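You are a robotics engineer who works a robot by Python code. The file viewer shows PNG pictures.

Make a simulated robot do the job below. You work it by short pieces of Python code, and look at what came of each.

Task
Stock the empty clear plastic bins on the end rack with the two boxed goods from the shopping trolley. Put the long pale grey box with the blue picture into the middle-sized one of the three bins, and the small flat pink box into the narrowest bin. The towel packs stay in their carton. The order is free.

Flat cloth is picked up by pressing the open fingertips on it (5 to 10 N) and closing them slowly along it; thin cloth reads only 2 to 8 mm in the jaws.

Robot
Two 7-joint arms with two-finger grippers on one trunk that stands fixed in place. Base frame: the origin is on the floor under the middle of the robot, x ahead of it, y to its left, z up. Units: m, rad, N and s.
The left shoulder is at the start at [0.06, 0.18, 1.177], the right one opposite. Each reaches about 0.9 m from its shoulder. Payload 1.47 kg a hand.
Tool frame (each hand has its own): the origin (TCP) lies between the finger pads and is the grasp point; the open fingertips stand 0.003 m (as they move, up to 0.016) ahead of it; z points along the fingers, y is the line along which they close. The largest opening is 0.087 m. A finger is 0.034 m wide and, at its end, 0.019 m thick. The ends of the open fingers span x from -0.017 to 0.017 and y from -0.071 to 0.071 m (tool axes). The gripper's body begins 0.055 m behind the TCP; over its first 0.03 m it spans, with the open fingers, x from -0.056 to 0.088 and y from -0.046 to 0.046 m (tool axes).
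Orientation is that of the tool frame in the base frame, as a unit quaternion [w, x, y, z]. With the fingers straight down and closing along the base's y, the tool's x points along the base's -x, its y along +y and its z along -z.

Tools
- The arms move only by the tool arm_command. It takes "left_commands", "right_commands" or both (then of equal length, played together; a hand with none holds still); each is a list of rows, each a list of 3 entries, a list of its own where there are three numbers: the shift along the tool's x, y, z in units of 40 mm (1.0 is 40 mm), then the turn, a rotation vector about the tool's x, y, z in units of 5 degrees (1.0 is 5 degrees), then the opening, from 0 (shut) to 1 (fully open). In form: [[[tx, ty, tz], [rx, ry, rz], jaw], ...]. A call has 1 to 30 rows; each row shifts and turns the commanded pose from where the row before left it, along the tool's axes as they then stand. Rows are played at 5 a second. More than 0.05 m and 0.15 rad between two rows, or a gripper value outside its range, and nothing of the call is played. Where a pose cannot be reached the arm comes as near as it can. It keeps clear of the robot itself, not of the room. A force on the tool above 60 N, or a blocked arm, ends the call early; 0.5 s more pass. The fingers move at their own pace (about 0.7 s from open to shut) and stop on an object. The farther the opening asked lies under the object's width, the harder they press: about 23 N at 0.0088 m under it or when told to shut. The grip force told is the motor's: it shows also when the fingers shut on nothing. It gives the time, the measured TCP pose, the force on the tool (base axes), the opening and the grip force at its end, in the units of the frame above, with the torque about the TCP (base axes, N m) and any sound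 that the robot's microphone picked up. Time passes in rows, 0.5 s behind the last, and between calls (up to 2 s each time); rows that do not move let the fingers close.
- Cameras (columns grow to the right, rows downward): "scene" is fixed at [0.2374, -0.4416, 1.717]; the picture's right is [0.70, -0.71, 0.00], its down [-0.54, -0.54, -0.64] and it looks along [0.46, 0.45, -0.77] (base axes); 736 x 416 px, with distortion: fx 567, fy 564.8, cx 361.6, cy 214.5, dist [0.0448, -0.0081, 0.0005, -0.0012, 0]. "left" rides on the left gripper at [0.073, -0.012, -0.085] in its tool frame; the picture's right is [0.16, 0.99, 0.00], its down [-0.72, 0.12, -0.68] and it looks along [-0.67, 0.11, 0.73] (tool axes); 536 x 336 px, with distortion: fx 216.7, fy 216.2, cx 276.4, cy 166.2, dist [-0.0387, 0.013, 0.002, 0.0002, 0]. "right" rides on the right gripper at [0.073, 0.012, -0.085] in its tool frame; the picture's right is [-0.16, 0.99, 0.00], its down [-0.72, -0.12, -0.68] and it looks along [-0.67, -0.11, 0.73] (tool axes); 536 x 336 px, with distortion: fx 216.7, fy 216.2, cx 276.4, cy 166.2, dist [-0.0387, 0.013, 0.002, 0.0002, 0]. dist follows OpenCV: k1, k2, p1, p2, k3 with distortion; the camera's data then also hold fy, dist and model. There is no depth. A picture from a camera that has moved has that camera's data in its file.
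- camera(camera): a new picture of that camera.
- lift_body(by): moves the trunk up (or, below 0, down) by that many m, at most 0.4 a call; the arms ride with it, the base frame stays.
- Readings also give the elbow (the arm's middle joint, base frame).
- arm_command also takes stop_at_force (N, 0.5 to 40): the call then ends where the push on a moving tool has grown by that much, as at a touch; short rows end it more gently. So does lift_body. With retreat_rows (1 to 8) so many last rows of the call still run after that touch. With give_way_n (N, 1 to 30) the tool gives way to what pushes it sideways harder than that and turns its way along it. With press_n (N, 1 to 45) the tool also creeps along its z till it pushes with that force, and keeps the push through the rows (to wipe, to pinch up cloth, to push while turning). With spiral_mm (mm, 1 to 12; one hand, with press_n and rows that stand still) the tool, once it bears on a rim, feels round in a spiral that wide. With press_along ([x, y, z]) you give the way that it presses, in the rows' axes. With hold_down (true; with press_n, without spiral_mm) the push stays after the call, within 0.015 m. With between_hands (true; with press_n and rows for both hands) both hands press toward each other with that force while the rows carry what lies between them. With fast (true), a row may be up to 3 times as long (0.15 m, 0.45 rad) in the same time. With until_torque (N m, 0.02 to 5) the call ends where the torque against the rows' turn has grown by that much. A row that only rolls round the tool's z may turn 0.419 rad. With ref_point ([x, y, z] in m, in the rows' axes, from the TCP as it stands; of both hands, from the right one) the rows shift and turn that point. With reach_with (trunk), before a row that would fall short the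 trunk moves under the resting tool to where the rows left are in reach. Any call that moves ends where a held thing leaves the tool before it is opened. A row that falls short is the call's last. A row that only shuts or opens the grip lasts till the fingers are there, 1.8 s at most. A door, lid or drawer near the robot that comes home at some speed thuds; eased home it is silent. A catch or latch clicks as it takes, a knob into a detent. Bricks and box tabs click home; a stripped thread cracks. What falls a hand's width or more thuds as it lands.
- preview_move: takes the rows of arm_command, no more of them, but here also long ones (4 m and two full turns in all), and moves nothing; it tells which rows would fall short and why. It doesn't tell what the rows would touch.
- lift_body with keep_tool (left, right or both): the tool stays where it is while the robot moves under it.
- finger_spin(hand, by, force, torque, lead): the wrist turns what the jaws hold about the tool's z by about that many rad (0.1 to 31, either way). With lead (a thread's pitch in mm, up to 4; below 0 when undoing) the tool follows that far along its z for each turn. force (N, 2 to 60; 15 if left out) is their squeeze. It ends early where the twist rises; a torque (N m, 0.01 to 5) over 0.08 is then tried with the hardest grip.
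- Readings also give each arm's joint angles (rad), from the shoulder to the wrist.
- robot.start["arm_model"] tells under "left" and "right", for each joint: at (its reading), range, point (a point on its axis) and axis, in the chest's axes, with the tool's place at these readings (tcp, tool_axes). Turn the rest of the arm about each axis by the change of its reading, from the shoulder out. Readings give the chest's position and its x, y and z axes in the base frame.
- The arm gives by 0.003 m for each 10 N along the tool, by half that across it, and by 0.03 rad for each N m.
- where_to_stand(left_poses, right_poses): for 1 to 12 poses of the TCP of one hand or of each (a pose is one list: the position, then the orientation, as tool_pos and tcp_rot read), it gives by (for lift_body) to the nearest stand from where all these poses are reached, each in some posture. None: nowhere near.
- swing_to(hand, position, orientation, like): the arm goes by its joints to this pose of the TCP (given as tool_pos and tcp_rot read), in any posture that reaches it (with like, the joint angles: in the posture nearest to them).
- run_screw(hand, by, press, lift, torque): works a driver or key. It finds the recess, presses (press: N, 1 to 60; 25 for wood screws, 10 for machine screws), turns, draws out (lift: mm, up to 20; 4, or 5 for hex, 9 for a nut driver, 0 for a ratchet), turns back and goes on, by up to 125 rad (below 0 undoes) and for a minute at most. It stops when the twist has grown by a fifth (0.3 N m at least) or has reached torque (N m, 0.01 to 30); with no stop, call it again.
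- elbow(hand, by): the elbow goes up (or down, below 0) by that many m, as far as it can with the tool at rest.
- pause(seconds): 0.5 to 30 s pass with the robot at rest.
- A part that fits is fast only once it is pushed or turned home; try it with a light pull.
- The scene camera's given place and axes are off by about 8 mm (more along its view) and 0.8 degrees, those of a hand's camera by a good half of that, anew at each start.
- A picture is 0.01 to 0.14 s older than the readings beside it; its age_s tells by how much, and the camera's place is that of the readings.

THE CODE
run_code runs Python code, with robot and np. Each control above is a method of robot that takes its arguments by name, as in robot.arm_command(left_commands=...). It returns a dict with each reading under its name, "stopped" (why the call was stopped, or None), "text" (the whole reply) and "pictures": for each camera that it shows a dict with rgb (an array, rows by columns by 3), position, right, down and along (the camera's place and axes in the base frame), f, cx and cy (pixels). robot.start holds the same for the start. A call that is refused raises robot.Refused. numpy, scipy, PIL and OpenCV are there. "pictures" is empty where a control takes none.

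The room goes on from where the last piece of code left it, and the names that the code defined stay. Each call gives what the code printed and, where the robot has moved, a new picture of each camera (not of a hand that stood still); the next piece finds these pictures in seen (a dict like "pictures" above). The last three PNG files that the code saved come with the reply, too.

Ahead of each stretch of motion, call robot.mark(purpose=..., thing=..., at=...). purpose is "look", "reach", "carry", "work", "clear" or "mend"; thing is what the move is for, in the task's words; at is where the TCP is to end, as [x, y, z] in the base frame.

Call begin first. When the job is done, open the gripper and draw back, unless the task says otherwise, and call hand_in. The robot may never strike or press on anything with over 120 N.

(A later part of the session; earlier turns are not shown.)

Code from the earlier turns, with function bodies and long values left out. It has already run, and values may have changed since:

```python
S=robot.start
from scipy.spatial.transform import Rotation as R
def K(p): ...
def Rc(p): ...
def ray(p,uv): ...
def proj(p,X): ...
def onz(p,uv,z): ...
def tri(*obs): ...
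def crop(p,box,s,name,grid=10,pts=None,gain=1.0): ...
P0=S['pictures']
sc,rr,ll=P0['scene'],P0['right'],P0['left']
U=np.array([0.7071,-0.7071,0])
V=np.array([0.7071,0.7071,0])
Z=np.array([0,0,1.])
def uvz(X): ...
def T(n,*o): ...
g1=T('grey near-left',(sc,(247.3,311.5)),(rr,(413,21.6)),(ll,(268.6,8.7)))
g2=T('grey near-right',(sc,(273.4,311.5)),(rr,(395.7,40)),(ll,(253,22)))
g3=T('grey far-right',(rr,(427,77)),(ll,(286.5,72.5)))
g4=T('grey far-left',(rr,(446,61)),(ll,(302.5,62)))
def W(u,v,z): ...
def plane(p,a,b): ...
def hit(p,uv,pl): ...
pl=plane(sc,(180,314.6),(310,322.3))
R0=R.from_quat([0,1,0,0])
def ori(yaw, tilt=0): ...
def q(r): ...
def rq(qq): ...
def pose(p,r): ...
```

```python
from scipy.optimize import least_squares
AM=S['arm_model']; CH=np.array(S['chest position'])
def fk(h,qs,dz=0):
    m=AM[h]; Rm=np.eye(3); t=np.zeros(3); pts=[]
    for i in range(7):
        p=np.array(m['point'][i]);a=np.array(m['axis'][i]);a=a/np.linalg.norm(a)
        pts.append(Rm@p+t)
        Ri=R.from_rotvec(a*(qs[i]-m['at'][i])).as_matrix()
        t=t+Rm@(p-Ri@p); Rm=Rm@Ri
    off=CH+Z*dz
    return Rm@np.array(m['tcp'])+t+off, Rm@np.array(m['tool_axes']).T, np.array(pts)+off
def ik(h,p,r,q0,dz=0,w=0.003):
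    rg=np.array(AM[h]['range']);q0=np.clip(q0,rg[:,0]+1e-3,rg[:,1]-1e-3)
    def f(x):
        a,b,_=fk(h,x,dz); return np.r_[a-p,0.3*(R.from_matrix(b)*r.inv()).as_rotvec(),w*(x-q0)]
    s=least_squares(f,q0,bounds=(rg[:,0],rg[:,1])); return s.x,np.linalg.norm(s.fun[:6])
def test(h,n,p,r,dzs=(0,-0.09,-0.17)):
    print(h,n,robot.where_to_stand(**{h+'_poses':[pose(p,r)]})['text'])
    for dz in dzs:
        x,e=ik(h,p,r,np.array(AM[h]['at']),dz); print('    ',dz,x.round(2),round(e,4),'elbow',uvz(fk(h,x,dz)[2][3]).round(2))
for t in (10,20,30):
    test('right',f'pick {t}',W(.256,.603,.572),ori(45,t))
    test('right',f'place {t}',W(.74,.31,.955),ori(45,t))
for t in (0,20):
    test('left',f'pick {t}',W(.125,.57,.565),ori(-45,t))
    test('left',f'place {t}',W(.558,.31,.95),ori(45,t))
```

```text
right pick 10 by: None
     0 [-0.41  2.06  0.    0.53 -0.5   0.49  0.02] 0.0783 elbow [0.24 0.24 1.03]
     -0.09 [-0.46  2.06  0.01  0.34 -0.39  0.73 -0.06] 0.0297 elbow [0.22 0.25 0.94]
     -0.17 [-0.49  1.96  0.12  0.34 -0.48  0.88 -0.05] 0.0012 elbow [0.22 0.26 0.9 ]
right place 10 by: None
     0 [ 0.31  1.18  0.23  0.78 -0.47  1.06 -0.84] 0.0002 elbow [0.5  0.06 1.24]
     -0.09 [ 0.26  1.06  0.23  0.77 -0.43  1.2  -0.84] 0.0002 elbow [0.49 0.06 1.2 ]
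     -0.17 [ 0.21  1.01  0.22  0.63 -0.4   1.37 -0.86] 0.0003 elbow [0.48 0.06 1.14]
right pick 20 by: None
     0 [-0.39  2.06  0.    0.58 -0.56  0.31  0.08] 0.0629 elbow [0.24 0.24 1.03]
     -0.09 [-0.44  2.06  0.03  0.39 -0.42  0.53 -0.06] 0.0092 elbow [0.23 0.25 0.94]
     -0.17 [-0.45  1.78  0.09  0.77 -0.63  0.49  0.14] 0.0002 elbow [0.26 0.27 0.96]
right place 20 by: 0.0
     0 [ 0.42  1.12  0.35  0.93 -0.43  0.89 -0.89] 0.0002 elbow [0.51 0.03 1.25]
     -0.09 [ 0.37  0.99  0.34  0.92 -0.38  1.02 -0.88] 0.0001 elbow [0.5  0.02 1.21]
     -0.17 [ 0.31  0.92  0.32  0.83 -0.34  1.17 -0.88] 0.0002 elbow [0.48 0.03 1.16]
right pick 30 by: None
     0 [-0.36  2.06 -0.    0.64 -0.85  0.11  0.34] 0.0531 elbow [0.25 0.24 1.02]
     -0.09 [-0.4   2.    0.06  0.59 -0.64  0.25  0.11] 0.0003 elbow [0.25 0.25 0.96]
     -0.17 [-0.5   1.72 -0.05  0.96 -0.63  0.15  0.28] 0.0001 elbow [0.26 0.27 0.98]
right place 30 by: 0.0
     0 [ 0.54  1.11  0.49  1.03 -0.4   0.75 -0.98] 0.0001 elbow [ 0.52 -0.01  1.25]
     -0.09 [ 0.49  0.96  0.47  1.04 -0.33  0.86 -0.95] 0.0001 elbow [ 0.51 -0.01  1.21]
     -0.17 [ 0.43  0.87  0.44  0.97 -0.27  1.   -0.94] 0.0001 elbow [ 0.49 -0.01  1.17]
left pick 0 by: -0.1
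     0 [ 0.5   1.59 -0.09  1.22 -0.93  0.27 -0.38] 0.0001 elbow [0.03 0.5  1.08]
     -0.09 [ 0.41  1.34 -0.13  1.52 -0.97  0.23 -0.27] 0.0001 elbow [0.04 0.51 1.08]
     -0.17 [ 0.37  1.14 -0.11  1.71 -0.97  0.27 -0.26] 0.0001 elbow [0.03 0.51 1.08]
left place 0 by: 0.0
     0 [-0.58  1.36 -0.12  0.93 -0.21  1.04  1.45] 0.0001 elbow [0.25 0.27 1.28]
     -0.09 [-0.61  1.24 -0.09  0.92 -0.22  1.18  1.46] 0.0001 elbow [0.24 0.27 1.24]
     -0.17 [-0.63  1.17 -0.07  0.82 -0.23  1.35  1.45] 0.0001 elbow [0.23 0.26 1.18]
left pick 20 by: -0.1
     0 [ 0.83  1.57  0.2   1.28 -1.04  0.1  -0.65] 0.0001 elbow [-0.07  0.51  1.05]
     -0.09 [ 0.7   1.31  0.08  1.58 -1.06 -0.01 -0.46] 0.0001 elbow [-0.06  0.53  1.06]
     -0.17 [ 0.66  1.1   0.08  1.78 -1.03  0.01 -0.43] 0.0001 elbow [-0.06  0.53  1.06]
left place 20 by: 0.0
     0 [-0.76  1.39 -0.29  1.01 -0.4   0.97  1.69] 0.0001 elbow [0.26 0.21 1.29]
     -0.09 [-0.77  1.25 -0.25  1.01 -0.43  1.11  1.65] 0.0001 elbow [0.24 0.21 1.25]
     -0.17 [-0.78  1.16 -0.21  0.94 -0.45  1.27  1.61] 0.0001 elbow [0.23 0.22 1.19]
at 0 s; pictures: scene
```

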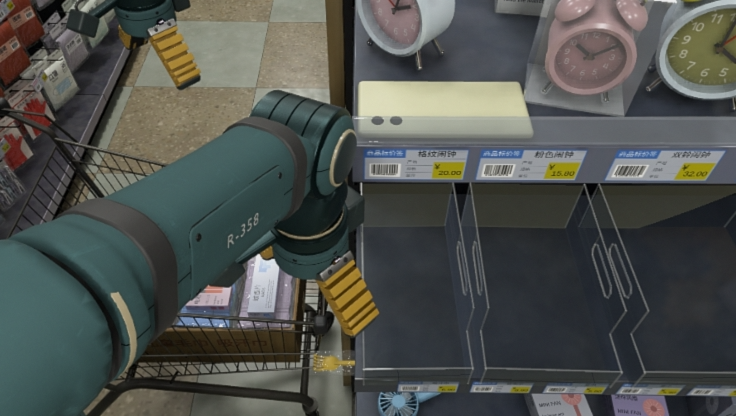

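```python
from scipy.spatial.transform import Slerp
def rows_from(p0,r0,poses):
    rows=[];p,r=np.array(p0),r0
    for p1,r1,j in poses:
        rows.append([[float(a) for a in r.inv().apply(p1-p)/0.04],[float(a) for a in (r.inv()*r1).as_rotvec(degrees=True)/5],float(j)])
        p,r=np.array(p1),r1
    return rows
pr,rr_=np.array(S['right_tool_pos']),rq(S['right_tcp_rot'])
pl_,rl_=np.array(S['left_tool_pos']),rq(S['left_tcp_rot'])
for t in (15,20,25):
  for z in (0.572+0.17,0.572):
    o=robot.preview_move(right_commands=rows_from(pr,rr_,[(W(.3,.3,1.05),ori(30,t/2),1),(W(.256,.58,z+.08),ori(45,t),1),(W(.256,.603,z),ori(45,t),1)]))
    print(t,z,o['text'])
print(o.keys())
for t in (15,20,25,30):
    print(t,robot.where_to_stand(right_poses=[pose(W(.256,.603,.572+.17),ori(45,t))])['text'])
```

```text
15 0.742 every row is in reach
15 0.572 right hand would fall short: row 2, 3 (row 2: joint 2 at its end (1 is at the shoulder); short by 0.008 m and 0.0 rad; the last pose is in reach with the trunk moved by -0.15 m; with reach_with the robot looks for a place from which the rows are in reach)
20 0.742 every row is in reach
20 0.572 right hand would fall short: row 3 (row 3: joint 2 at its end (1 is at the shoulder); short by 0.079 m and 0.0 rad; the last pose is in reach with the trunk moved by -0.15 m; with reach_with the robot looks for a place from which the rows are in reach)
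25 0.742 every row is in reach
25 0.572 right hand would fall short: row 3 (row 3: joint 2 at its end (1 is at the shoulder); short by 0.07 m and 0.0 rad; the last pose is in reach with the trunk moved by -0.1 m; with reach_with the robot looks for a place from which the rows are in reach)
dict_keys(['stopped', 'text', 'right hand would fall short', 'pictures'])
15 by: -0.1
20 by: -0.1
25 by: -0.1
30 by: -0.1
at 0 s; pictures: scene
```

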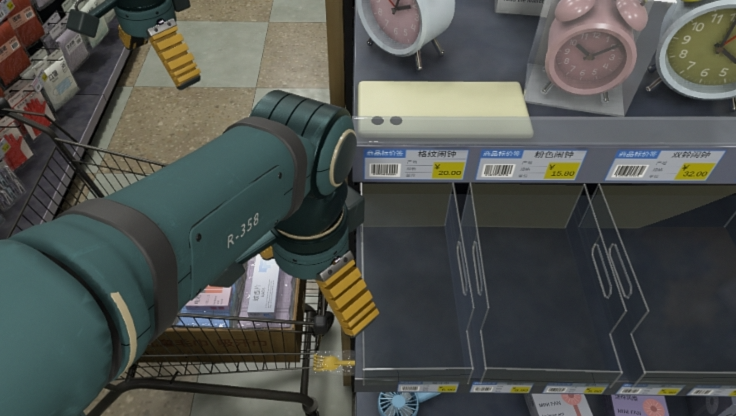

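```python
def wire(p,r,xs,ys,zs): return np.array([p+r.apply([x,y,z]) for x in xs for y in ys for z in zs])
cb=lambda c,a,b,d0,d1:[c['position']+c['right']*i+c['down']*j-c['along']*k for i in(-a,a) for j in(-b,b) for k in (d0,d1)]
crop(sc,(50,0,220,100),7,'a.png',pts=proj(sc,cb(ll,.021,.021,0,.023)+list(wire(pl_,rl_,[-.017,.017],[-.0435,.0435],[.003]))),gain=1.7)
crop(sc,(190,170,390,345),6,'b.png',pts=proj(sc,cb(rr,.021,.021,0,.023)+list(wire(pr,rr_,[-.017,.017],[-.0435,.0435,-.071],[.003]))),gain=1.7)
```

```text
at 0 s; pictures: a.png, b.png
```

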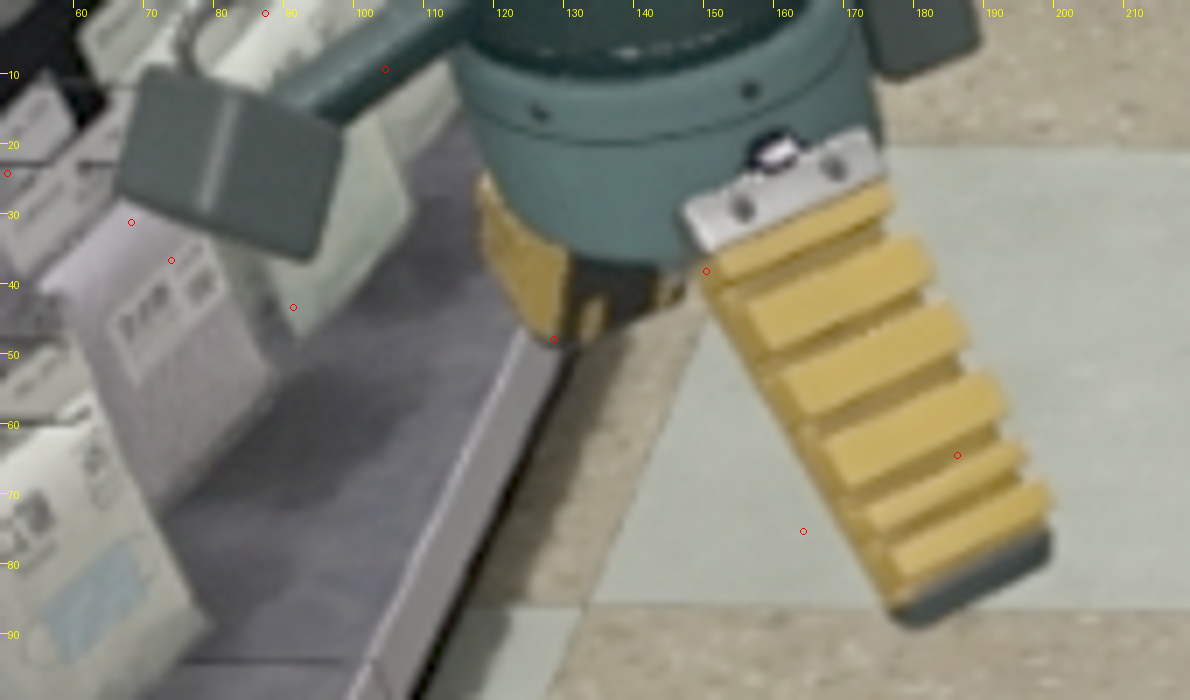

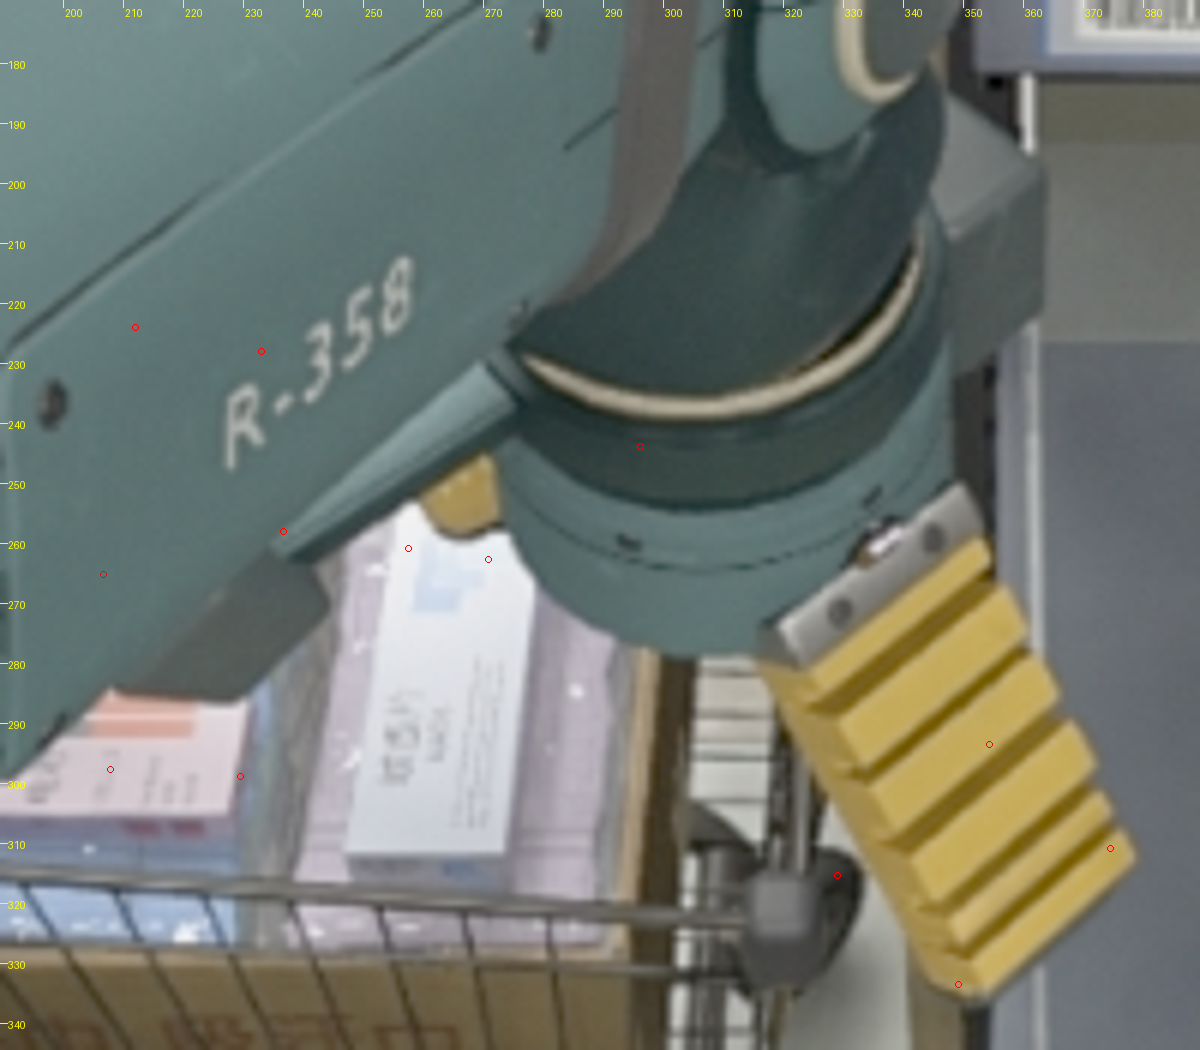

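```python
from scipy.interpolate import PchipInterpolator, CubicSpline
last=dict(S)
def cur(h): return np.array(last[h+'_tool_pos']),rq(last[h+'_tcp_rot'])
JAW={'left':1.0,'right':1.0}
def path(h,wps,step=0.04,rstep=0.12,n=None,start=None):
    p0,r0=start or cur(h)
    ps=[p0]+[np.array(w[0]) for w in wps]; rs=[r0]+[w[1] for w in wps]; js=[JAW[h]]+[w[2] for w in wps]
    d=[max(np.linalg.norm(ps[i+1]-ps[i])/step,(rs[i].inv()*rs[i+1]).magnitude()/rstep,1e-3) for i in range(len(wps))]
    s=np.r_[0,np.cumsum(d)]
    sp=PchipInterpolator(s,np.array([uvz(p) for p in ps])); sl=Slerp(s,R.concatenate(rs))
    N=n or max(2,int(np.ceil(s[-1]))+2)
    w=np.ones(N)
    if N>=5: w[0]=w[-1]=.35; w[1]=w[-2]=.75
    elif N>=3: w[0]=w[-1]=.6
    t=np.minimum(np.cumsum(w)/w.sum()*s[-1],s[-1])
    poses=[(W(*sp(a)),sl(a),np.interp(a,s,js)) for a in t]
    return rows_from(p0,r0,poses),poses
def upd(o):
    last.update({k:v for k,v in o.items() if k!='pictures'}); return o
def show(h,o):
    p,r=cur(h)
    print('stopped',o['stopped'],'| uvz',uvz(p),'z-axis',uvz(r.apply(Z)),'y-axis',uvz(r.apply([0,1,0])),'F',last[h+'_wrist_force'],'M',last[h+'_moment'],'w',last[h+'_grip_width'],last[h+'_grasp_force'],'q',last[h+'_joint angles'],'elbow',uvz(np.array(last[h+'_elbow'])),last['trunk travel left (down, up)'])
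def go(h,rows,**kw):
    o=upd(robot.arm_command(**{h+'_commands':rows},**kw)); JAW[h]=rows[-1][2]; show(h,o); return o
def mark(pu,th,p): robot.mark(purpose=pu,thing=th,at=[round(float(a),3) for a in p])
TG=18
rows,poses=path('right',[(W(.35,.19,1.2),ori(10,3),1),(W(.275,.38,1.03),ori(32,12),1),(W(.256,.595,.89),ori(45,TG),1)])
for p,r,j in poses: print(uvz(p))
pv=robot.preview_move(right_commands=rows); print(len(rows),pv['text'])
GREY='long pale grey box with the blue picture'; PINK='small flat pink box'
if 'every row' in pv['text']:
    mark('reach',GREY,W(.256,.603,.575))
    o=go('right',rows)
    if not o['stopped']:
        o=upd(robot.lift_body(by=-0.165)); show('right',o); print(o['text'])
```

```text
[0.4175 0.1736 1.2376]
[0.3888 0.1777 1.2251]
[0.3576 0.1864 1.207 ]
[0.3391 0.1983 1.1867]
[0.3239 0.2177 1.1638]
[0.3107 0.2432 1.1391]
[0.2994 0.273  1.1133]
[0.29   0.3052 1.0873]
[0.2824 0.3381 1.0619]
[0.2766 0.3698 1.0378]
[0.2721 0.3995 1.0154]
[0.2679 0.4297 0.9935]
[0.2641 0.4607 0.9722]
[0.2609 0.4924 0.9513]
[0.2584 0.5248 0.931 ]
[0.2567 0.5579 0.9112]
[0.2561 0.5831 0.8967]
[0.256 0.595 0.89 ]
18 every row is in reach
stopped None | uvz [0.2541 0.5939 0.8876] z-axis [ 0.0033  0.3067 -0.9518] y-axis [-1.      0.0026 -0.0027] F [-0.5, -0.6, 0.1] M [0.0, -0.01, 0.0] w 0.087 0.2 q [-0.435, 1.424, 0.251, 1.112, -0.84, 0.635, 0.328] elbow [0.2952 0.2504 1.2487] [-0.177, 0.053]
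stopped None | uvz [0.2549 0.5938 0.7242] z-axis [ 0.0023  0.3092 -0.951 ] y-axis [-1.      0.0025 -0.0016] F [0.1, -0.8, 0.5] M [-0.03, -0.03, 0.01] w 0.087 0.0 q [-0.424, 1.426, 0.269, 1.112, -0.867, 0.642, 0.34] elbow [0.301  0.2483 1.0855] [-0.012, 0.218]
clock: 6.6
left_tool_pos: [0.5141, 0.2249, 1.0981]
left_tcp_rot: [0.001, 0.0, 1.0, 0.0]
left_wrist_force: [-0.3, -0.5, 0.0]
left_moment: [-0.01, -0.04, 0.0]
left_grip_width: 0.0869
left_grasp_force: 0.1
left_joint angles: [-0.072, 0.246, 0.054, 1.634, -0.372, 1.323, 0.229]
left_elbow: [0.181, 0.2859, 1.3426]
right_tool_pos: [0.6001, 0.2396, 0.7242]
right_tcp_rot: [0.145, -0.377, 0.913, 0.059]
right_wrist_force: [0.1, -0.8, 0.5]
right_moment: [-0.03, -0.03, 0.01]
right_grip_width: 0.087
right_grasp_force: 0.0
right_joint angles: [-0.424, 1.426, 0.269, 1.112, -0.867, 0.642, 0.34]
right_elbow: [0.3884, -0.0373, 1.0855]
trunk travel left (down, up): [-0.012, 0.218]
chest position: [0.0309, 0.0002, 1.0118]
chest axes: [[1.0, 0.0, 0.0002], [0.0, 1.0, 0.0], [-0.0002, 0.0, 1.0]]
at 7 s; pictures: scene, right, left
```

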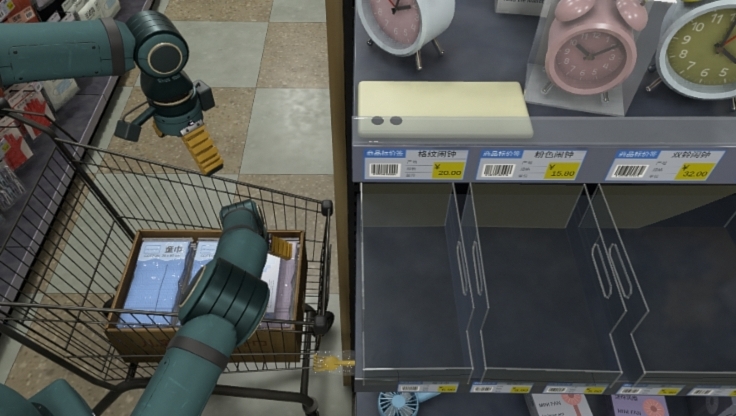

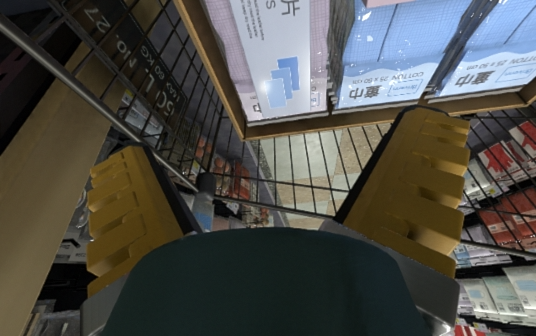

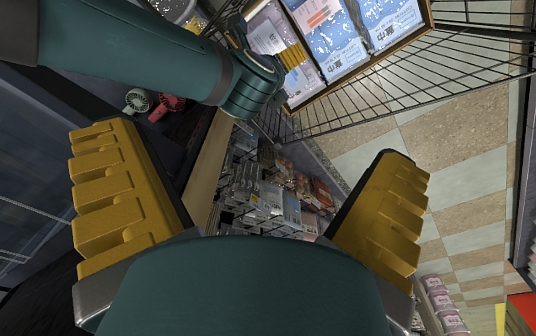

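```python
P1=dict(seen); r1=P1['right']; l1=P1['left']; s1=P1['scene']
crop(r1,(190,0,400,150),6,'a.png',pts=proj(r1,[g1,g2,g3,g4,(g1+g4)/2,(g2+g3)/2]),gain=0.6)
crop(l1,(220,0,440,130),6,'b.png',gain=0.8)
crop(s1,(180,190,340,340),6,'c.png')
```

```text
at 7 s; pictures: a.png, b.png, c.png
```

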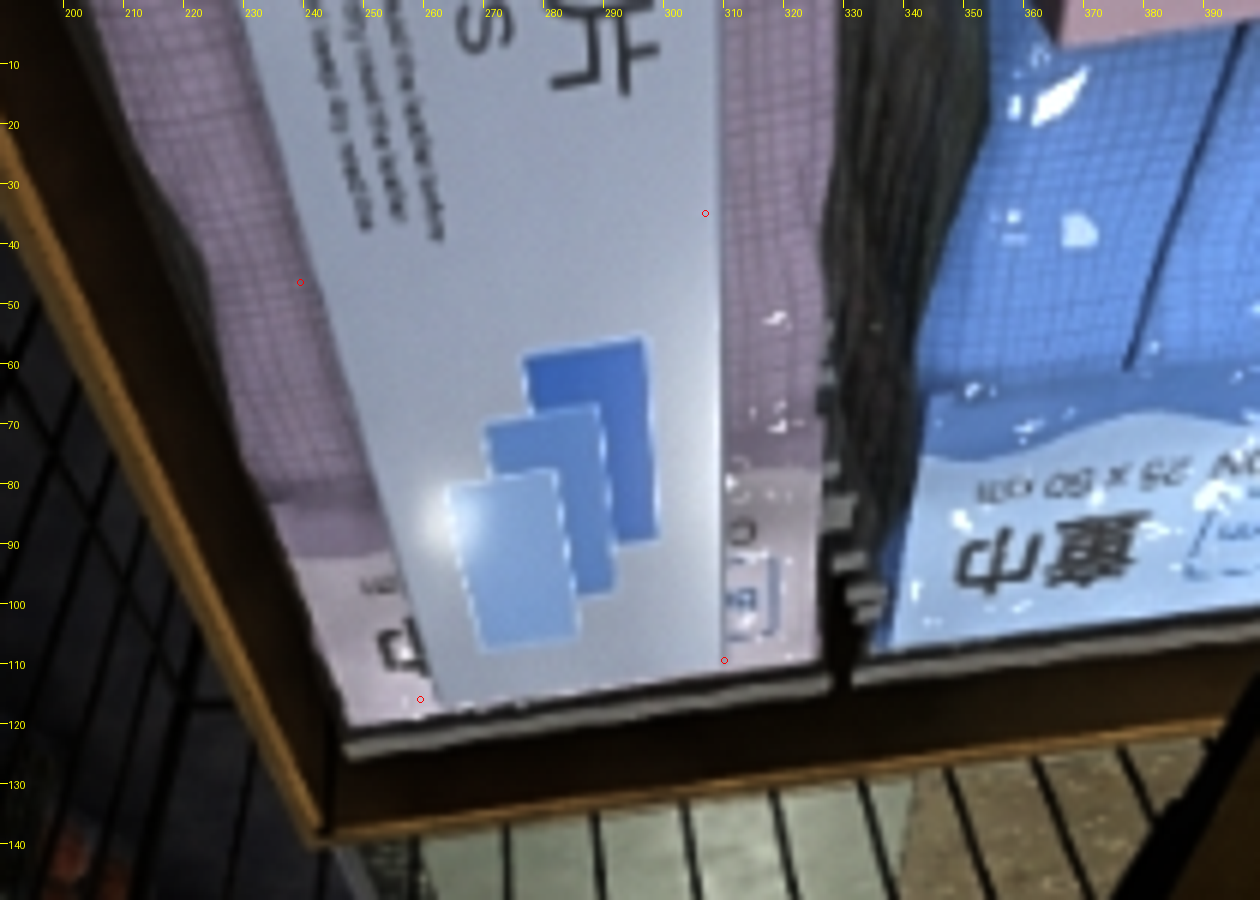

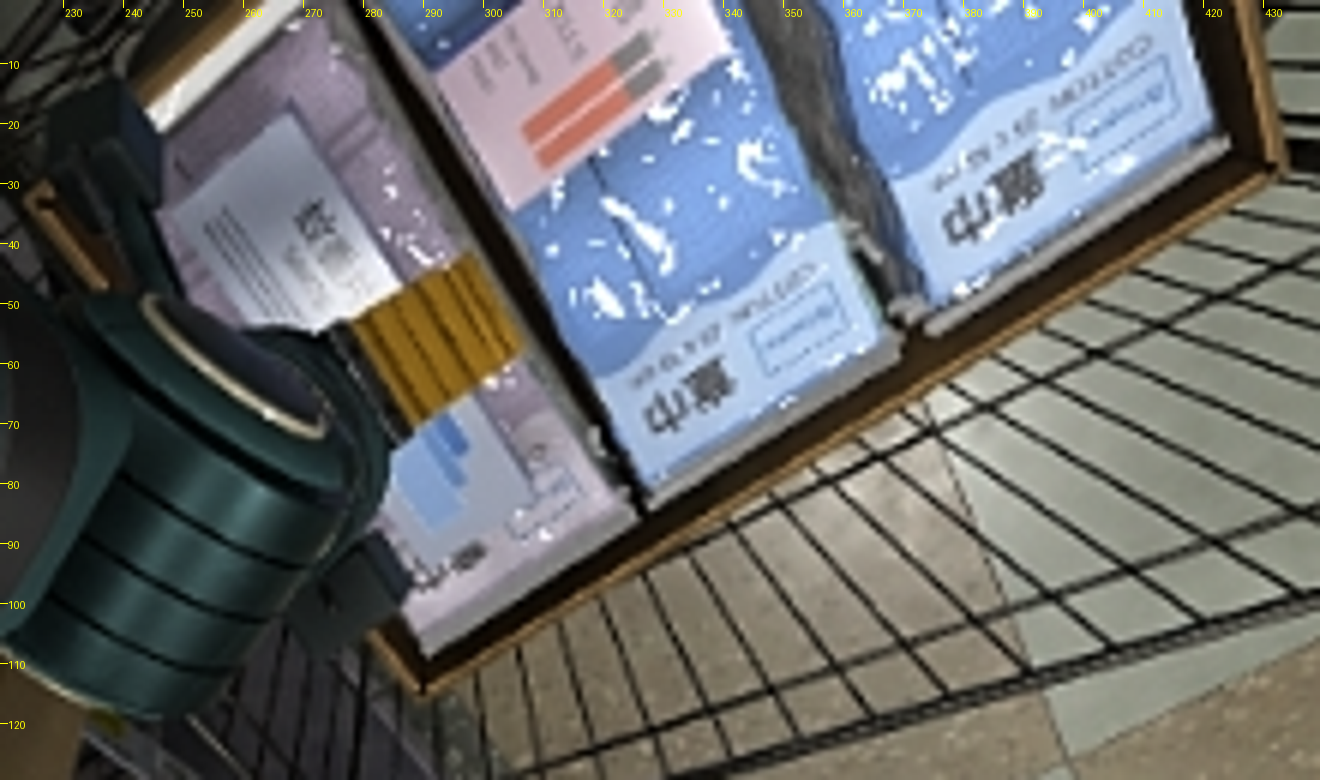

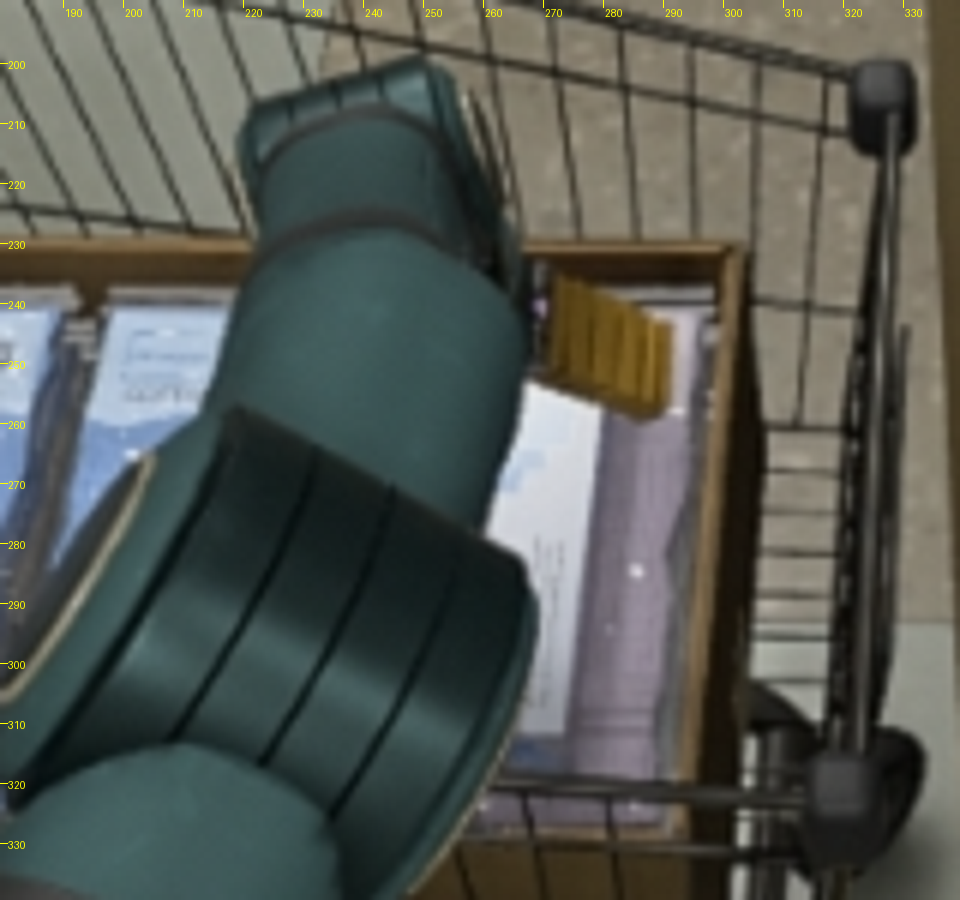

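```python
T('g far-left',(r1,(309.7,110.5)),(l1,(308.7,82.3)),(ll,(302.5,62)))
T('g far-right',(r1,(263,117.5)),(rr,(427,77)),(ll,(286.5,72.5)))
T('blue corner',(r1,(296.8,55.5)),(sc,(258,271.3)),(rr,(429.5,50.5)),(ll,(286.5,45.5)))
T('carton far right',(r1,(242,139.5)),(s1,(302.5,230)),(l1,(290,115)),(rr,(421.5,95)))
T('towel far right',(r1,(247.5,121.5)),(s1,(298.5,241)),(l1,(288.5,104.5)))
T('pink far right',(r1,(366,7.5)),(l1,(305,34.3)),(rr,(442,24.5)),(ll,(298.7,22.5)))
T('pink near right',(l1,(291.8,12)),(rr,(432.4,11)),(sc,(227.6,305)))
T('trolley far right',(r1,(207,182)),(s1,(326.5,203)),(ll,(277,116)))
for z in (0.585,0.59):
    for uv in [(229.6,0),(245,55),(263,117.5),(309.6,0),(309.6,55),(309.7,110.5)]: print(uvz(onz(r1,uv,z)))
# box thickness from scene: near face bottom edge
for uv in [(260,311.5),(260,318)]: print(uvz(hit(sc,uv,(W(0,.5165,0),V))))
for uv in [(395.7,40),(391.5,36)]: print(uvz(hit(rr,uv,(W(0,.5165,0),V))))
for uv in [(205,305),(205,309)]: print(uvz(hit(sc,uv,(W(0,.5415,0),V))))
```

```text
g far-left [0.6558 0.3377 0.591 ] uvz [0.2249 0.7026 0.591 ] [0.0006, 0.0026, 0.0025]
g far-right [0.6973 0.2915 0.5927] uvz [0.2869 0.6992 0.5927] [0.003, 0.0037, 0.0021]
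blue corner [0.6117 0.2759 0.5882] uvz [0.2375 0.6276 0.5882] [0.0019, 0.0033, 0.0036, 0.0016]
carton far right [0.78   0.3098 0.5664] uvz [0.3325 0.7706 0.5664] [0.0023, 0.0028, 0.0027, 0.0039]
towel far right [0.7531 0.3024 0.5517] uvz [0.3187 0.7464 0.5517] [0.002, 0.0021, 0.0008]
pink far right [0.5481 0.3016 0.5739] uvz [0.1743 0.6009 0.5739] [0.0022, 0.0012, 0.003, 0.0011]
pink near right [0.508  0.2613 0.5719] uvz [0.1744 0.544  0.5719] [0.0002, 0.0024, 0.0026]
trolley far right [0.846  0.2847 0.6289] uvz [0.3969 0.7996 0.6289] [0.0048, 0.0065, 0.0022]
[0.2837 0.5723 0.585 ]
[0.2847 0.6195 0.585 ]
[0.2859 0.7093 0.585 ]
[0.2219 0.5832 0.585 ]
[0.2231 0.631  0.585 ]
[0.2248 0.7085 0.585 ]
[0.2827 0.5704 0.59  ]
[0.2837 0.6164 0.59  ]
[0.2849 0.7039 0.59  ]
[0.2224 0.581  0.59  ]
[0.2236 0.6276 0.59  ]
[0.2253 0.7031 0.59  ]
[0.2518 0.5165 0.5866]
[0.2479 0.5165 0.5573]
[0.2873 0.5165 0.5895]
[0.2839 0.5165 0.5497]
[0.1211 0.5415 0.5748]
[0.1174 0.5415 0.5569]
at 7 s; pictures: none, as the robot has not moved
```

```python
p,r=cur('right')
def tool(pic,uv,h,x=0.017):
    p,r=cur(h); return r.inv().apply(hit(pic,uv,(p+r.apply([x,0,0]),r.apply([1,0,0])))-p)
for uv in [(335,218),(355,185),(375,152),(395,120),(403,109),(201,230),(185,203),(165,172),(148,146)]: print(uv,tool(r1,uv,'right'))
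crop(r1,(320,90,480,290),5,'a.png',gain=2.0)
crop(r1,(70,120,230,300),5,'b.png',gain=2.0)
```

```text
(335, 218) [ 0.017   0.0189 -0.0471]
(355, 185) [ 0.017   0.0278 -0.0352]
(375, 152) [ 0.017   0.0392 -0.0199]
(395, 120) [ 0.017   0.0543 -0.0002]
(403, 109) [0.017  0.0611 0.008 ]
(201, 230) [ 0.017  -0.0229 -0.0473]
(185, 203) [ 0.017  -0.0322 -0.0355]
(165, 172) [ 0.017  -0.0478 -0.0169]
(148, 146) [ 0.017  -0.067   0.0058]
at 7 s; pictures: a.png, b.png
```

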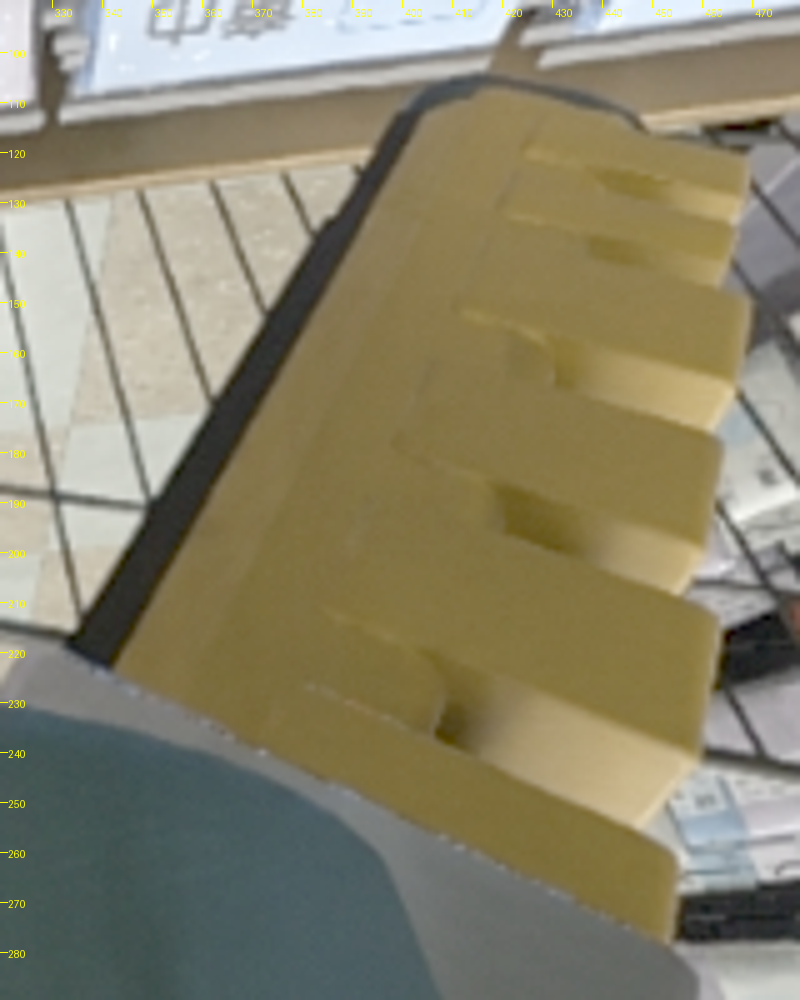

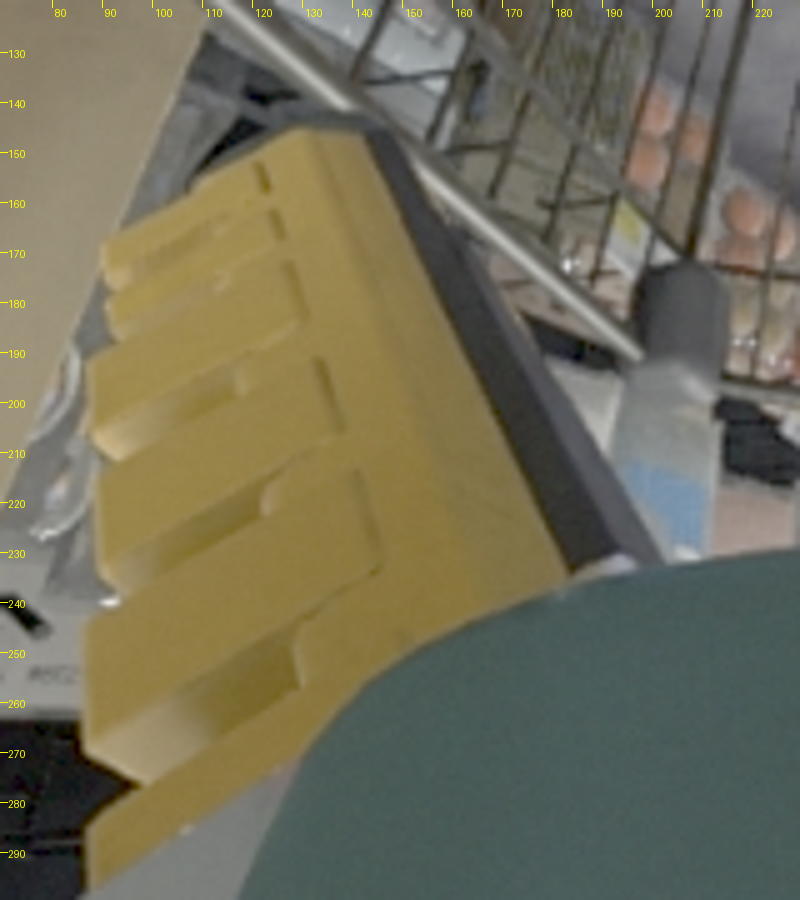

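```python
for t,v in ((12,.615),(14,.615),(16,.617),(18,.618)):
    rows,poses=path('right',[(W(.2538,v,.66),ori(44,t),.92),(W(.2538,v,.577),ori(44,t),.92)],step=.025)
    x,e=ik('right',W(.2538,v,.577),ori(44,t),np.array(last['right_joint angles']),-0.166)
    print(t,v,len(rows),robot.preview_move(right_commands=rows)['text'],x.round(2),e)
    for dz in (-.166,-.09):
        x,e=ik('right',W(.742,.325,.962),ori(44,t),np.array(AM['right']['at']),dz); print('   place',dz,x.round(2),e)
```

```text
12 0.615 9 right hand would fall short: row 8 (row 8: joint 2 at its end (1 is at the shoulder); short by 0.009 m and 0.0 rad; no clear posture reaches the last pose from here; it does with the tool turned by [0.367, -0.384, 0.0] rad about the base axes; with reach_with the robot looks for a place from which the rows are in reach) [-0.47  2.02  0.38  0.23 -0.76  0.91 -0.02] 0.004281471830472407
   place -0.166 [ 0.19  1.05  0.22  0.55 -0.39  1.39 -0.85] 0.0004062071206453471
   place -0.09 [ 0.25  1.09  0.24  0.7  -0.41  1.21 -0.83] 0.00025433393254200204
14 0.615 9 every row is in reach [-0.44  1.97  0.37  0.34 -0.79  0.84  0.03] 0.0005920994821239428
   place -0.166 [ 0.21  1.03  0.24  0.61 -0.37  1.34 -0.85] 0.00032874117522075567
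   place -0.09 [ 0.27  1.07  0.26  0.74 -0.4   1.17 -0.83] 0.00022563552309523295
16 0.617 9 every row is in reach [-0.43  1.93  0.35  0.44 -0.81  0.76  0.08] 0.00028187669907109596
   place -0.166 [ 0.23  1.    0.26  0.66 -0.36  1.29 -0.85] 0.0002779788548144885
   place -0.09 [ 0.29  1.05  0.28  0.78 -0.39  1.13 -0.84] 0.00020316652207120586
18 0.618 9 every row is in reach [-0.41  1.9   0.32  0.53 -0.84  0.68  0.13] 0.00017419088033741742
   place -0.166 [ 0.25  0.98  0.28  0.7  -0.35  1.25 -0.85] 0.00024156180204777802
   place -0.09 [ 0.31  1.03  0.3   0.82 -0.39  1.09 -0.85] 0.00018512439304184045
at 7 s; pictures: scene
```

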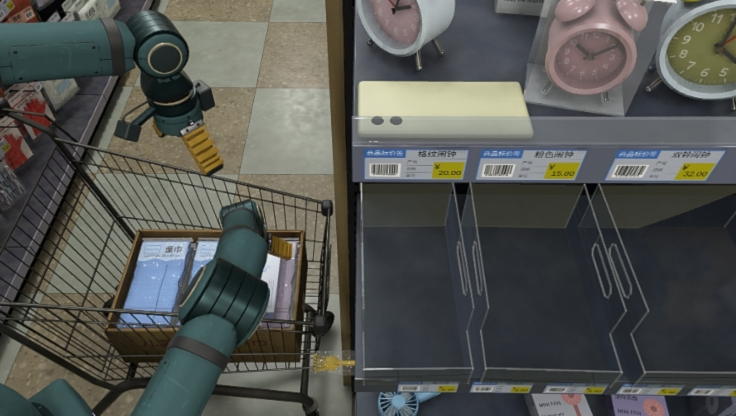

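```python
TG=17
GP=W(.2540,.616,.578)
mark('reach',GREY,GP)
rows,poses=path('right',[(W(.2540,.614,.66),ori(44,TG),.95),(GP,ori(44,TG),.95)],step=.025)
o=go('right',rows)
```

```text
stopped None | uvz [0.2536 0.6173 0.5766] z-axis [ 0.0021  0.2909 -0.9568] y-axis [-0.9999  0.01    0.0009] F [-0.7, 0.2, -0.1] M [0.02, -0.01, -0.01] w 0.0833 0.6 q [-0.421, 1.92, 0.328, 0.473, -0.801, 0.724, 0.082] elbow [0.2436 0.2596 0.9146] [-0.012, 0.218]
at 9 s; pictures: scene, right
```

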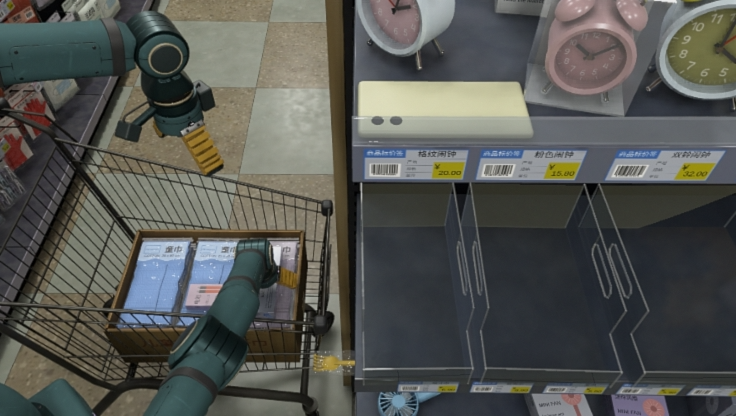

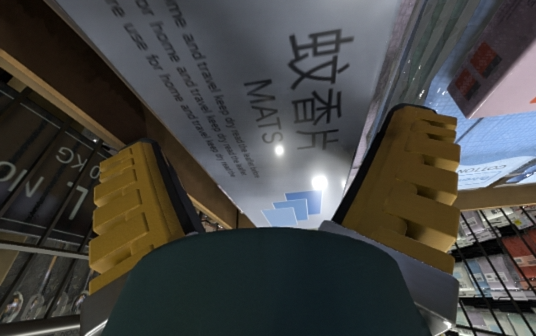

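```python
P2=dict(seen); r2=P2['right']
crop(r2,(30,0,440,260),3,'a.png',grid=20,gain=1.6)
for z in (0.585,0.589,0.593):
    print(z,[uvz(onz(r2,uv,z))[:2].round(4).tolist() for uv in [(52,0),(160,122),(250,222),(401,0),(370,105),(345,190)]])
```

```text
0.585 [[0.2871, 0.5349], [0.2881, 0.5704], [0.2902, 0.6906], [0.219, 0.5476], [0.2194, 0.5774], [0.2202, 0.6456]]
0.589 [[0.2837, 0.534], [0.2846, 0.5667], [0.2865, 0.6774], [0.2209, 0.5457], [0.2214, 0.5731], [0.2221, 0.636]]
0.593 [[0.2802, 0.5331], [0.2811, 0.563], [0.2829, 0.6642], [0.2229, 0.5438], [0.2233, 0.5688], [0.2239, 0.6263]]
at 9 s; pictures: a.png
```

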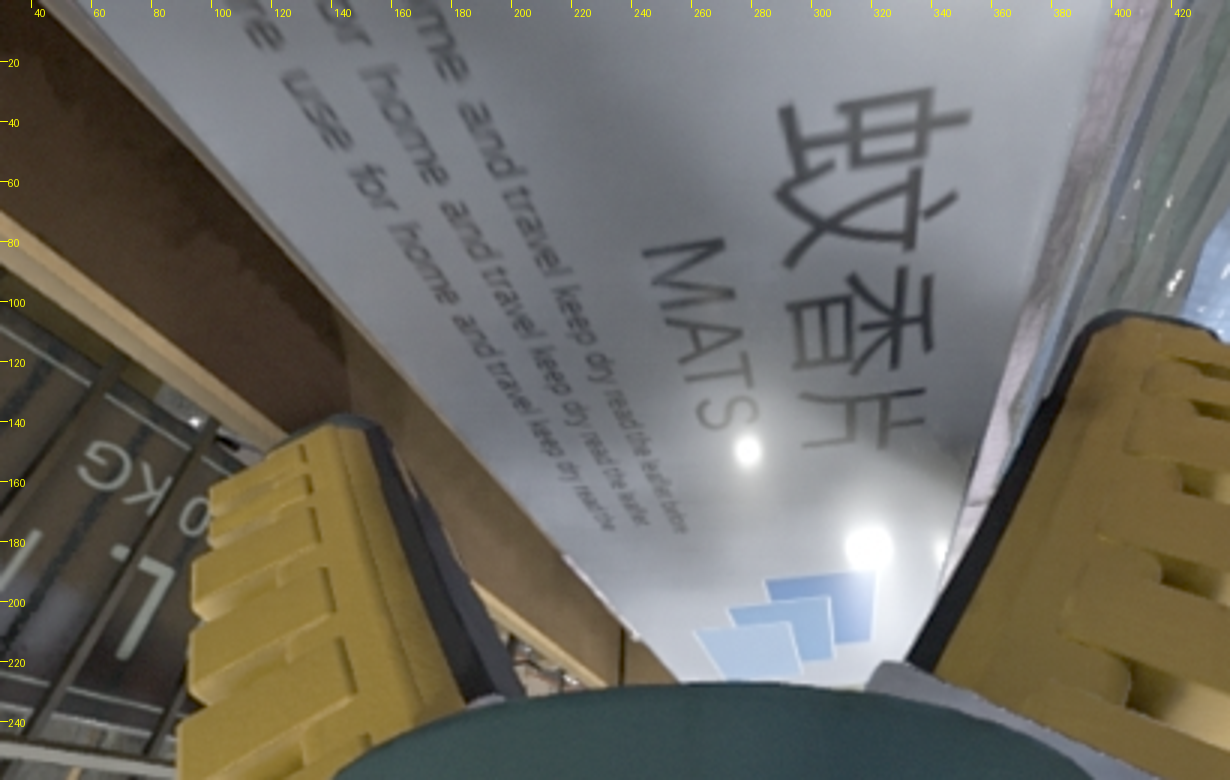

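```python
st=lambda j:[[0,0,0],[0,0,0],j]
o=go('right',[st(.8),st(.66),st(.54),st(.54)])
```

```text
stopped None | uvz [0.2531 0.6171 0.5764] z-axis [ 0.0013  0.2891 -0.9573] y-axis [-0.9999  0.0099  0.0016] F [-0.2, 0.3, 0.5] M [-0.01, 0.04, 0.01] w 0.0647 18.9 q [-0.421, 1.918, 0.326, 0.476, -0.801, 0.724, 0.084] elbow [0.2437 0.2584 0.9116] [-0.012, 0.218]
at 10 s; pictures: scene, right
```

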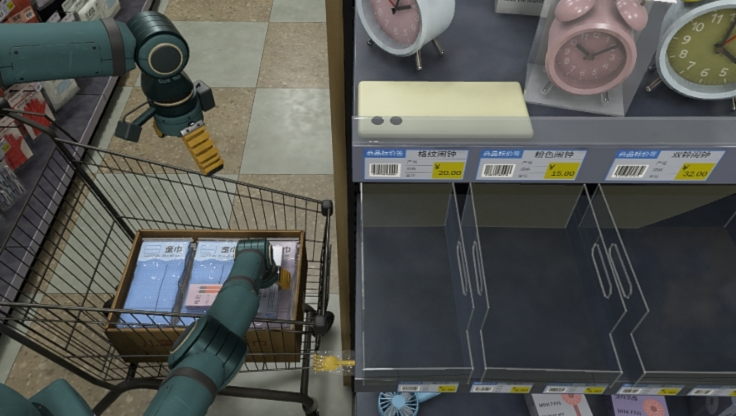

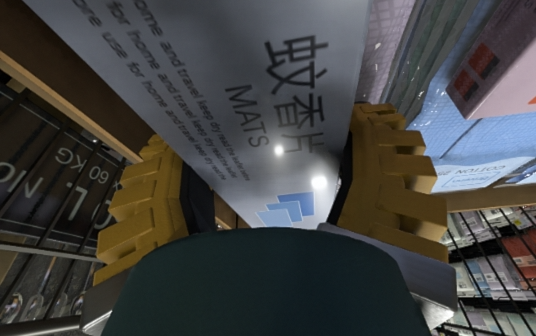

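```python
P3=dict(seen)
GB=W(.742,.325,.964)
mark('carry',GREY,GB)
rows,poses=path('right',[(W(.253,.616,.68),ori(44,TG),.54),(W(.255,.595,.74),ori(44,TG),.54)],step=.025)
o=go('right',rows)
```

```text
stopped None | uvz [0.2547 0.5937 0.7401] z-axis [ 0.0044  0.2926 -0.9562] y-axis [-0.9998  0.0207  0.0017] F [-0.1, 0.0, -0.8] M [-0.03, -0.01, -0.01] w 0.0647 18.0 q [-0.431, 1.403, 0.272, 1.112, -0.841, 0.679, 0.34] elbow [0.2997 0.2482 1.0918] [-0.012, 0.218]
at 12 s; pictures: scene, right
```

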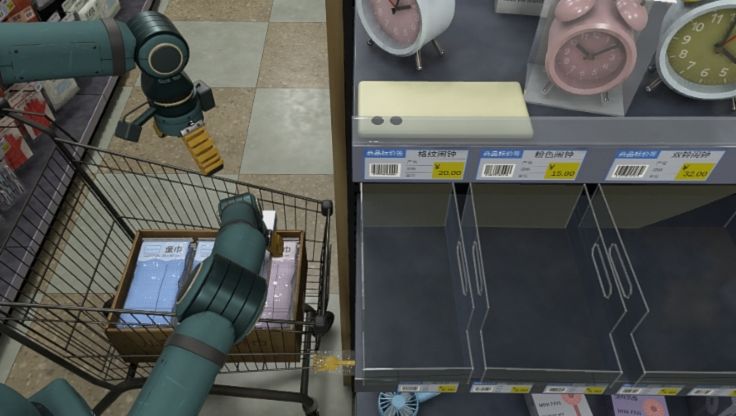

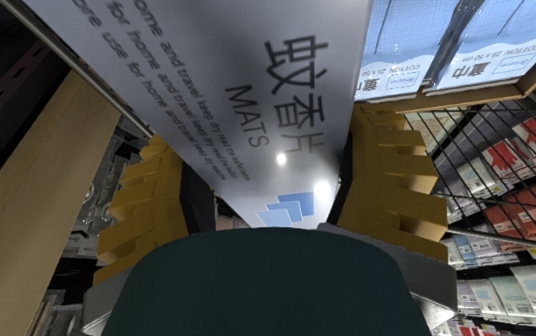

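```python
Rg=ori(45,TG)
wps=[(W(.265,.48,.775),Rg,.54),(W(.295,.33,.90),Rg,.54),(W(.37,.19,1.045),Rg,.54),(W(.5,.135,1.075),Rg,.54),(W(.68,.135,1.065),Rg,.54),(W(.742,.16,1.045),Rg,.54)]
rows,poses=path('right',wps,step=.04)
x=np.array(last['right_joint angles'])
for p,r,j in poses:
    x,e=ik('right',p,r,x,-.166); print(uvz(p).round(3),x.round(2),round(e,4),uvz(fk('right',x,-.166)[2][3]).round(2))
print(len(rows),max(np.linalg.norm(r[0]) for r in rows)*.04,robot.preview_move(right_commands=rows)['text'])
```

```text
[0.256 0.58  0.743] [-0.43  1.35  0.25  1.2  -0.85  0.64  0.38] 0.0 [0.3  0.24 1.11]
[0.258 0.551 0.749] [-0.43  1.27  0.22  1.36 -0.88  0.57  0.44] 0.0 [0.31 0.23 1.13]
[0.261 0.515 0.761] [-0.43  1.16  0.18  1.54 -0.91  0.49  0.5 ] 0.0 [0.32 0.21 1.17]
[0.265 0.481 0.775] [-0.43  1.06  0.14  1.69 -0.93  0.43  0.54] 0.0 [0.32 0.19 1.2 ]
[0.269 0.449 0.793] [-0.44  0.97  0.11  1.82 -0.95  0.39  0.57] 0.0 [0.32 0.17 1.23]
[0.274 0.419 0.816] [-0.43  0.86  0.11  1.94 -0.96  0.37  0.58] 0.0 [0.33 0.14 1.25]
[0.28  0.39  0.842] [-0.4   0.76  0.13  2.03 -0.94  0.38  0.56] 0.0 [0.33 0.11 1.28]
[0.286 0.362 0.869] [-0.36  0.65  0.17  2.12 -0.91  0.41  0.51] 0.0 [0.34 0.08 1.3 ]
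[0.294 0.335 0.895] [-0.3   0.54  0.22  2.19 -0.85  0.44  0.44] 0.0 [0.34 0.04 1.31]
[0.302 0.308 0.922] [-0.23  0.43  0.28  2.24 -0.77  0.48  0.34] 0.0 [ 0.34 -0.    1.33]
[0.312 0.28  0.952] [-0.14  0.3   0.34  2.28 -0.64  0.54  0.19] 0.0 [ 0.33 -0.05  1.34]
[0.324 0.254 0.982] [-0.08  0.18  0.37  2.3  -0.5   0.6   0.02] 0.0 [ 0.31 -0.09  1.35]
[0.339 0.228 1.01 ] [-0.03  0.07  0.36  2.29 -0.37  0.67 -0.16] 0.0 [ 0.29 -0.12  1.36]
[0.355 0.206 1.033] [-0.   -0.02  0.32  2.28 -0.28  0.75 -0.3 ] 0.0 [ 0.27 -0.15  1.36]
[0.374 0.186 1.047] [ 0.02 -0.08  0.28  2.25 -0.23  0.8  -0.42] 0.0 [ 0.26 -0.16  1.36]
[0.403 0.167 1.059] [ 0.06 -0.11  0.21  2.21 -0.19  0.86 -0.55] 0.0 [ 0.25 -0.17  1.36]
[0.439 0.149 1.068] [ 0.1  -0.1   0.15  2.14 -0.16  0.91 -0.68] 0.0 [ 0.25 -0.17  1.36]
[0.479 0.137 1.074] [ 0.14 -0.07  0.1   2.05 -0.15  0.95 -0.79] 0.0 [ 0.27 -0.16  1.36]
[0.516 0.135 1.075] [ 0.17 -0.    0.06  1.95 -0.13  0.98 -0.86] 0.0 [ 0.29 -0.15  1.35]
[0.554 0.135 1.074] [ 0.2   0.07  0.04  1.84 -0.12  1.01 -0.93] 0.0 [ 0.31 -0.14  1.35]
[0.593 0.135 1.072] [ 0.23  0.15  0.02  1.71 -0.11  1.05 -0.99] 0.0 [ 0.33 -0.12  1.34]
[0.632 0.135 1.069] [ 0.27  0.24  0.01  1.58 -0.09  1.09 -1.05] 0.0 [ 0.36 -0.11  1.32]
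[0.67  0.135 1.066] [ 0.3   0.33  0.    1.43 -0.08  1.14 -1.09] 0.0 [ 0.38 -0.09  1.31]
[0.705 0.141 1.059] [ 0.32  0.43  0.    1.27 -0.07  1.2  -1.12] 0.0 [ 0.41 -0.07  1.29]
[0.73  0.154 1.05 ] [ 0.33  0.53  0.    1.14 -0.07  1.23 -1.13] 0.0 [ 0.43 -0.06  1.27]
[0.742 0.16  1.045] [ 0.33  0.58  0.    1.07 -0.07  1.26 -1.13] 0.0 [ 0.44 -0.05  1.25]
26 0.042127661390961954 every row is in reach
at 12 s; pictures: scene
```

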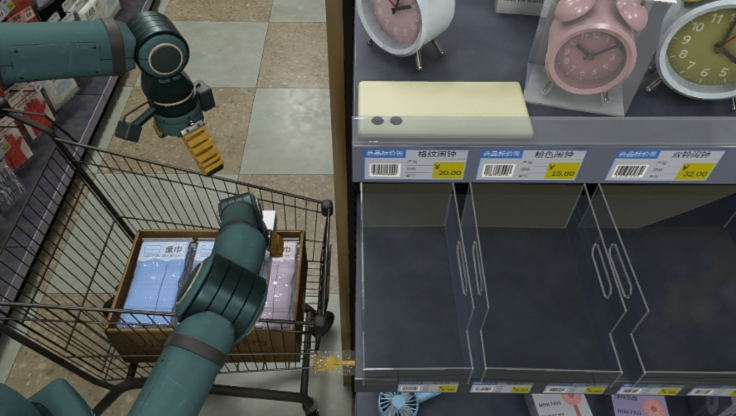

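```python
mark('carry',GREY,GB)
o=go('right',rows)
P4=o['pictures']
```

```text
stopped None | uvz [0.7433 0.1594 1.045 ] z-axis [ 0.001   0.2911 -0.9567] y-axis [-1.      0.003  -0.0002] F [0.6, 0.2, 0.1] M [-0.04, 0.03, -0.01] w 0.0647 18.7 q [0.354, 0.579, 0.056, 1.065, -0.099, 1.258, -1.114] elbow [ 0.4426 -0.0533  1.251 ] [-0.012, 0.218]
at 18 s; pictures: scene, right
```

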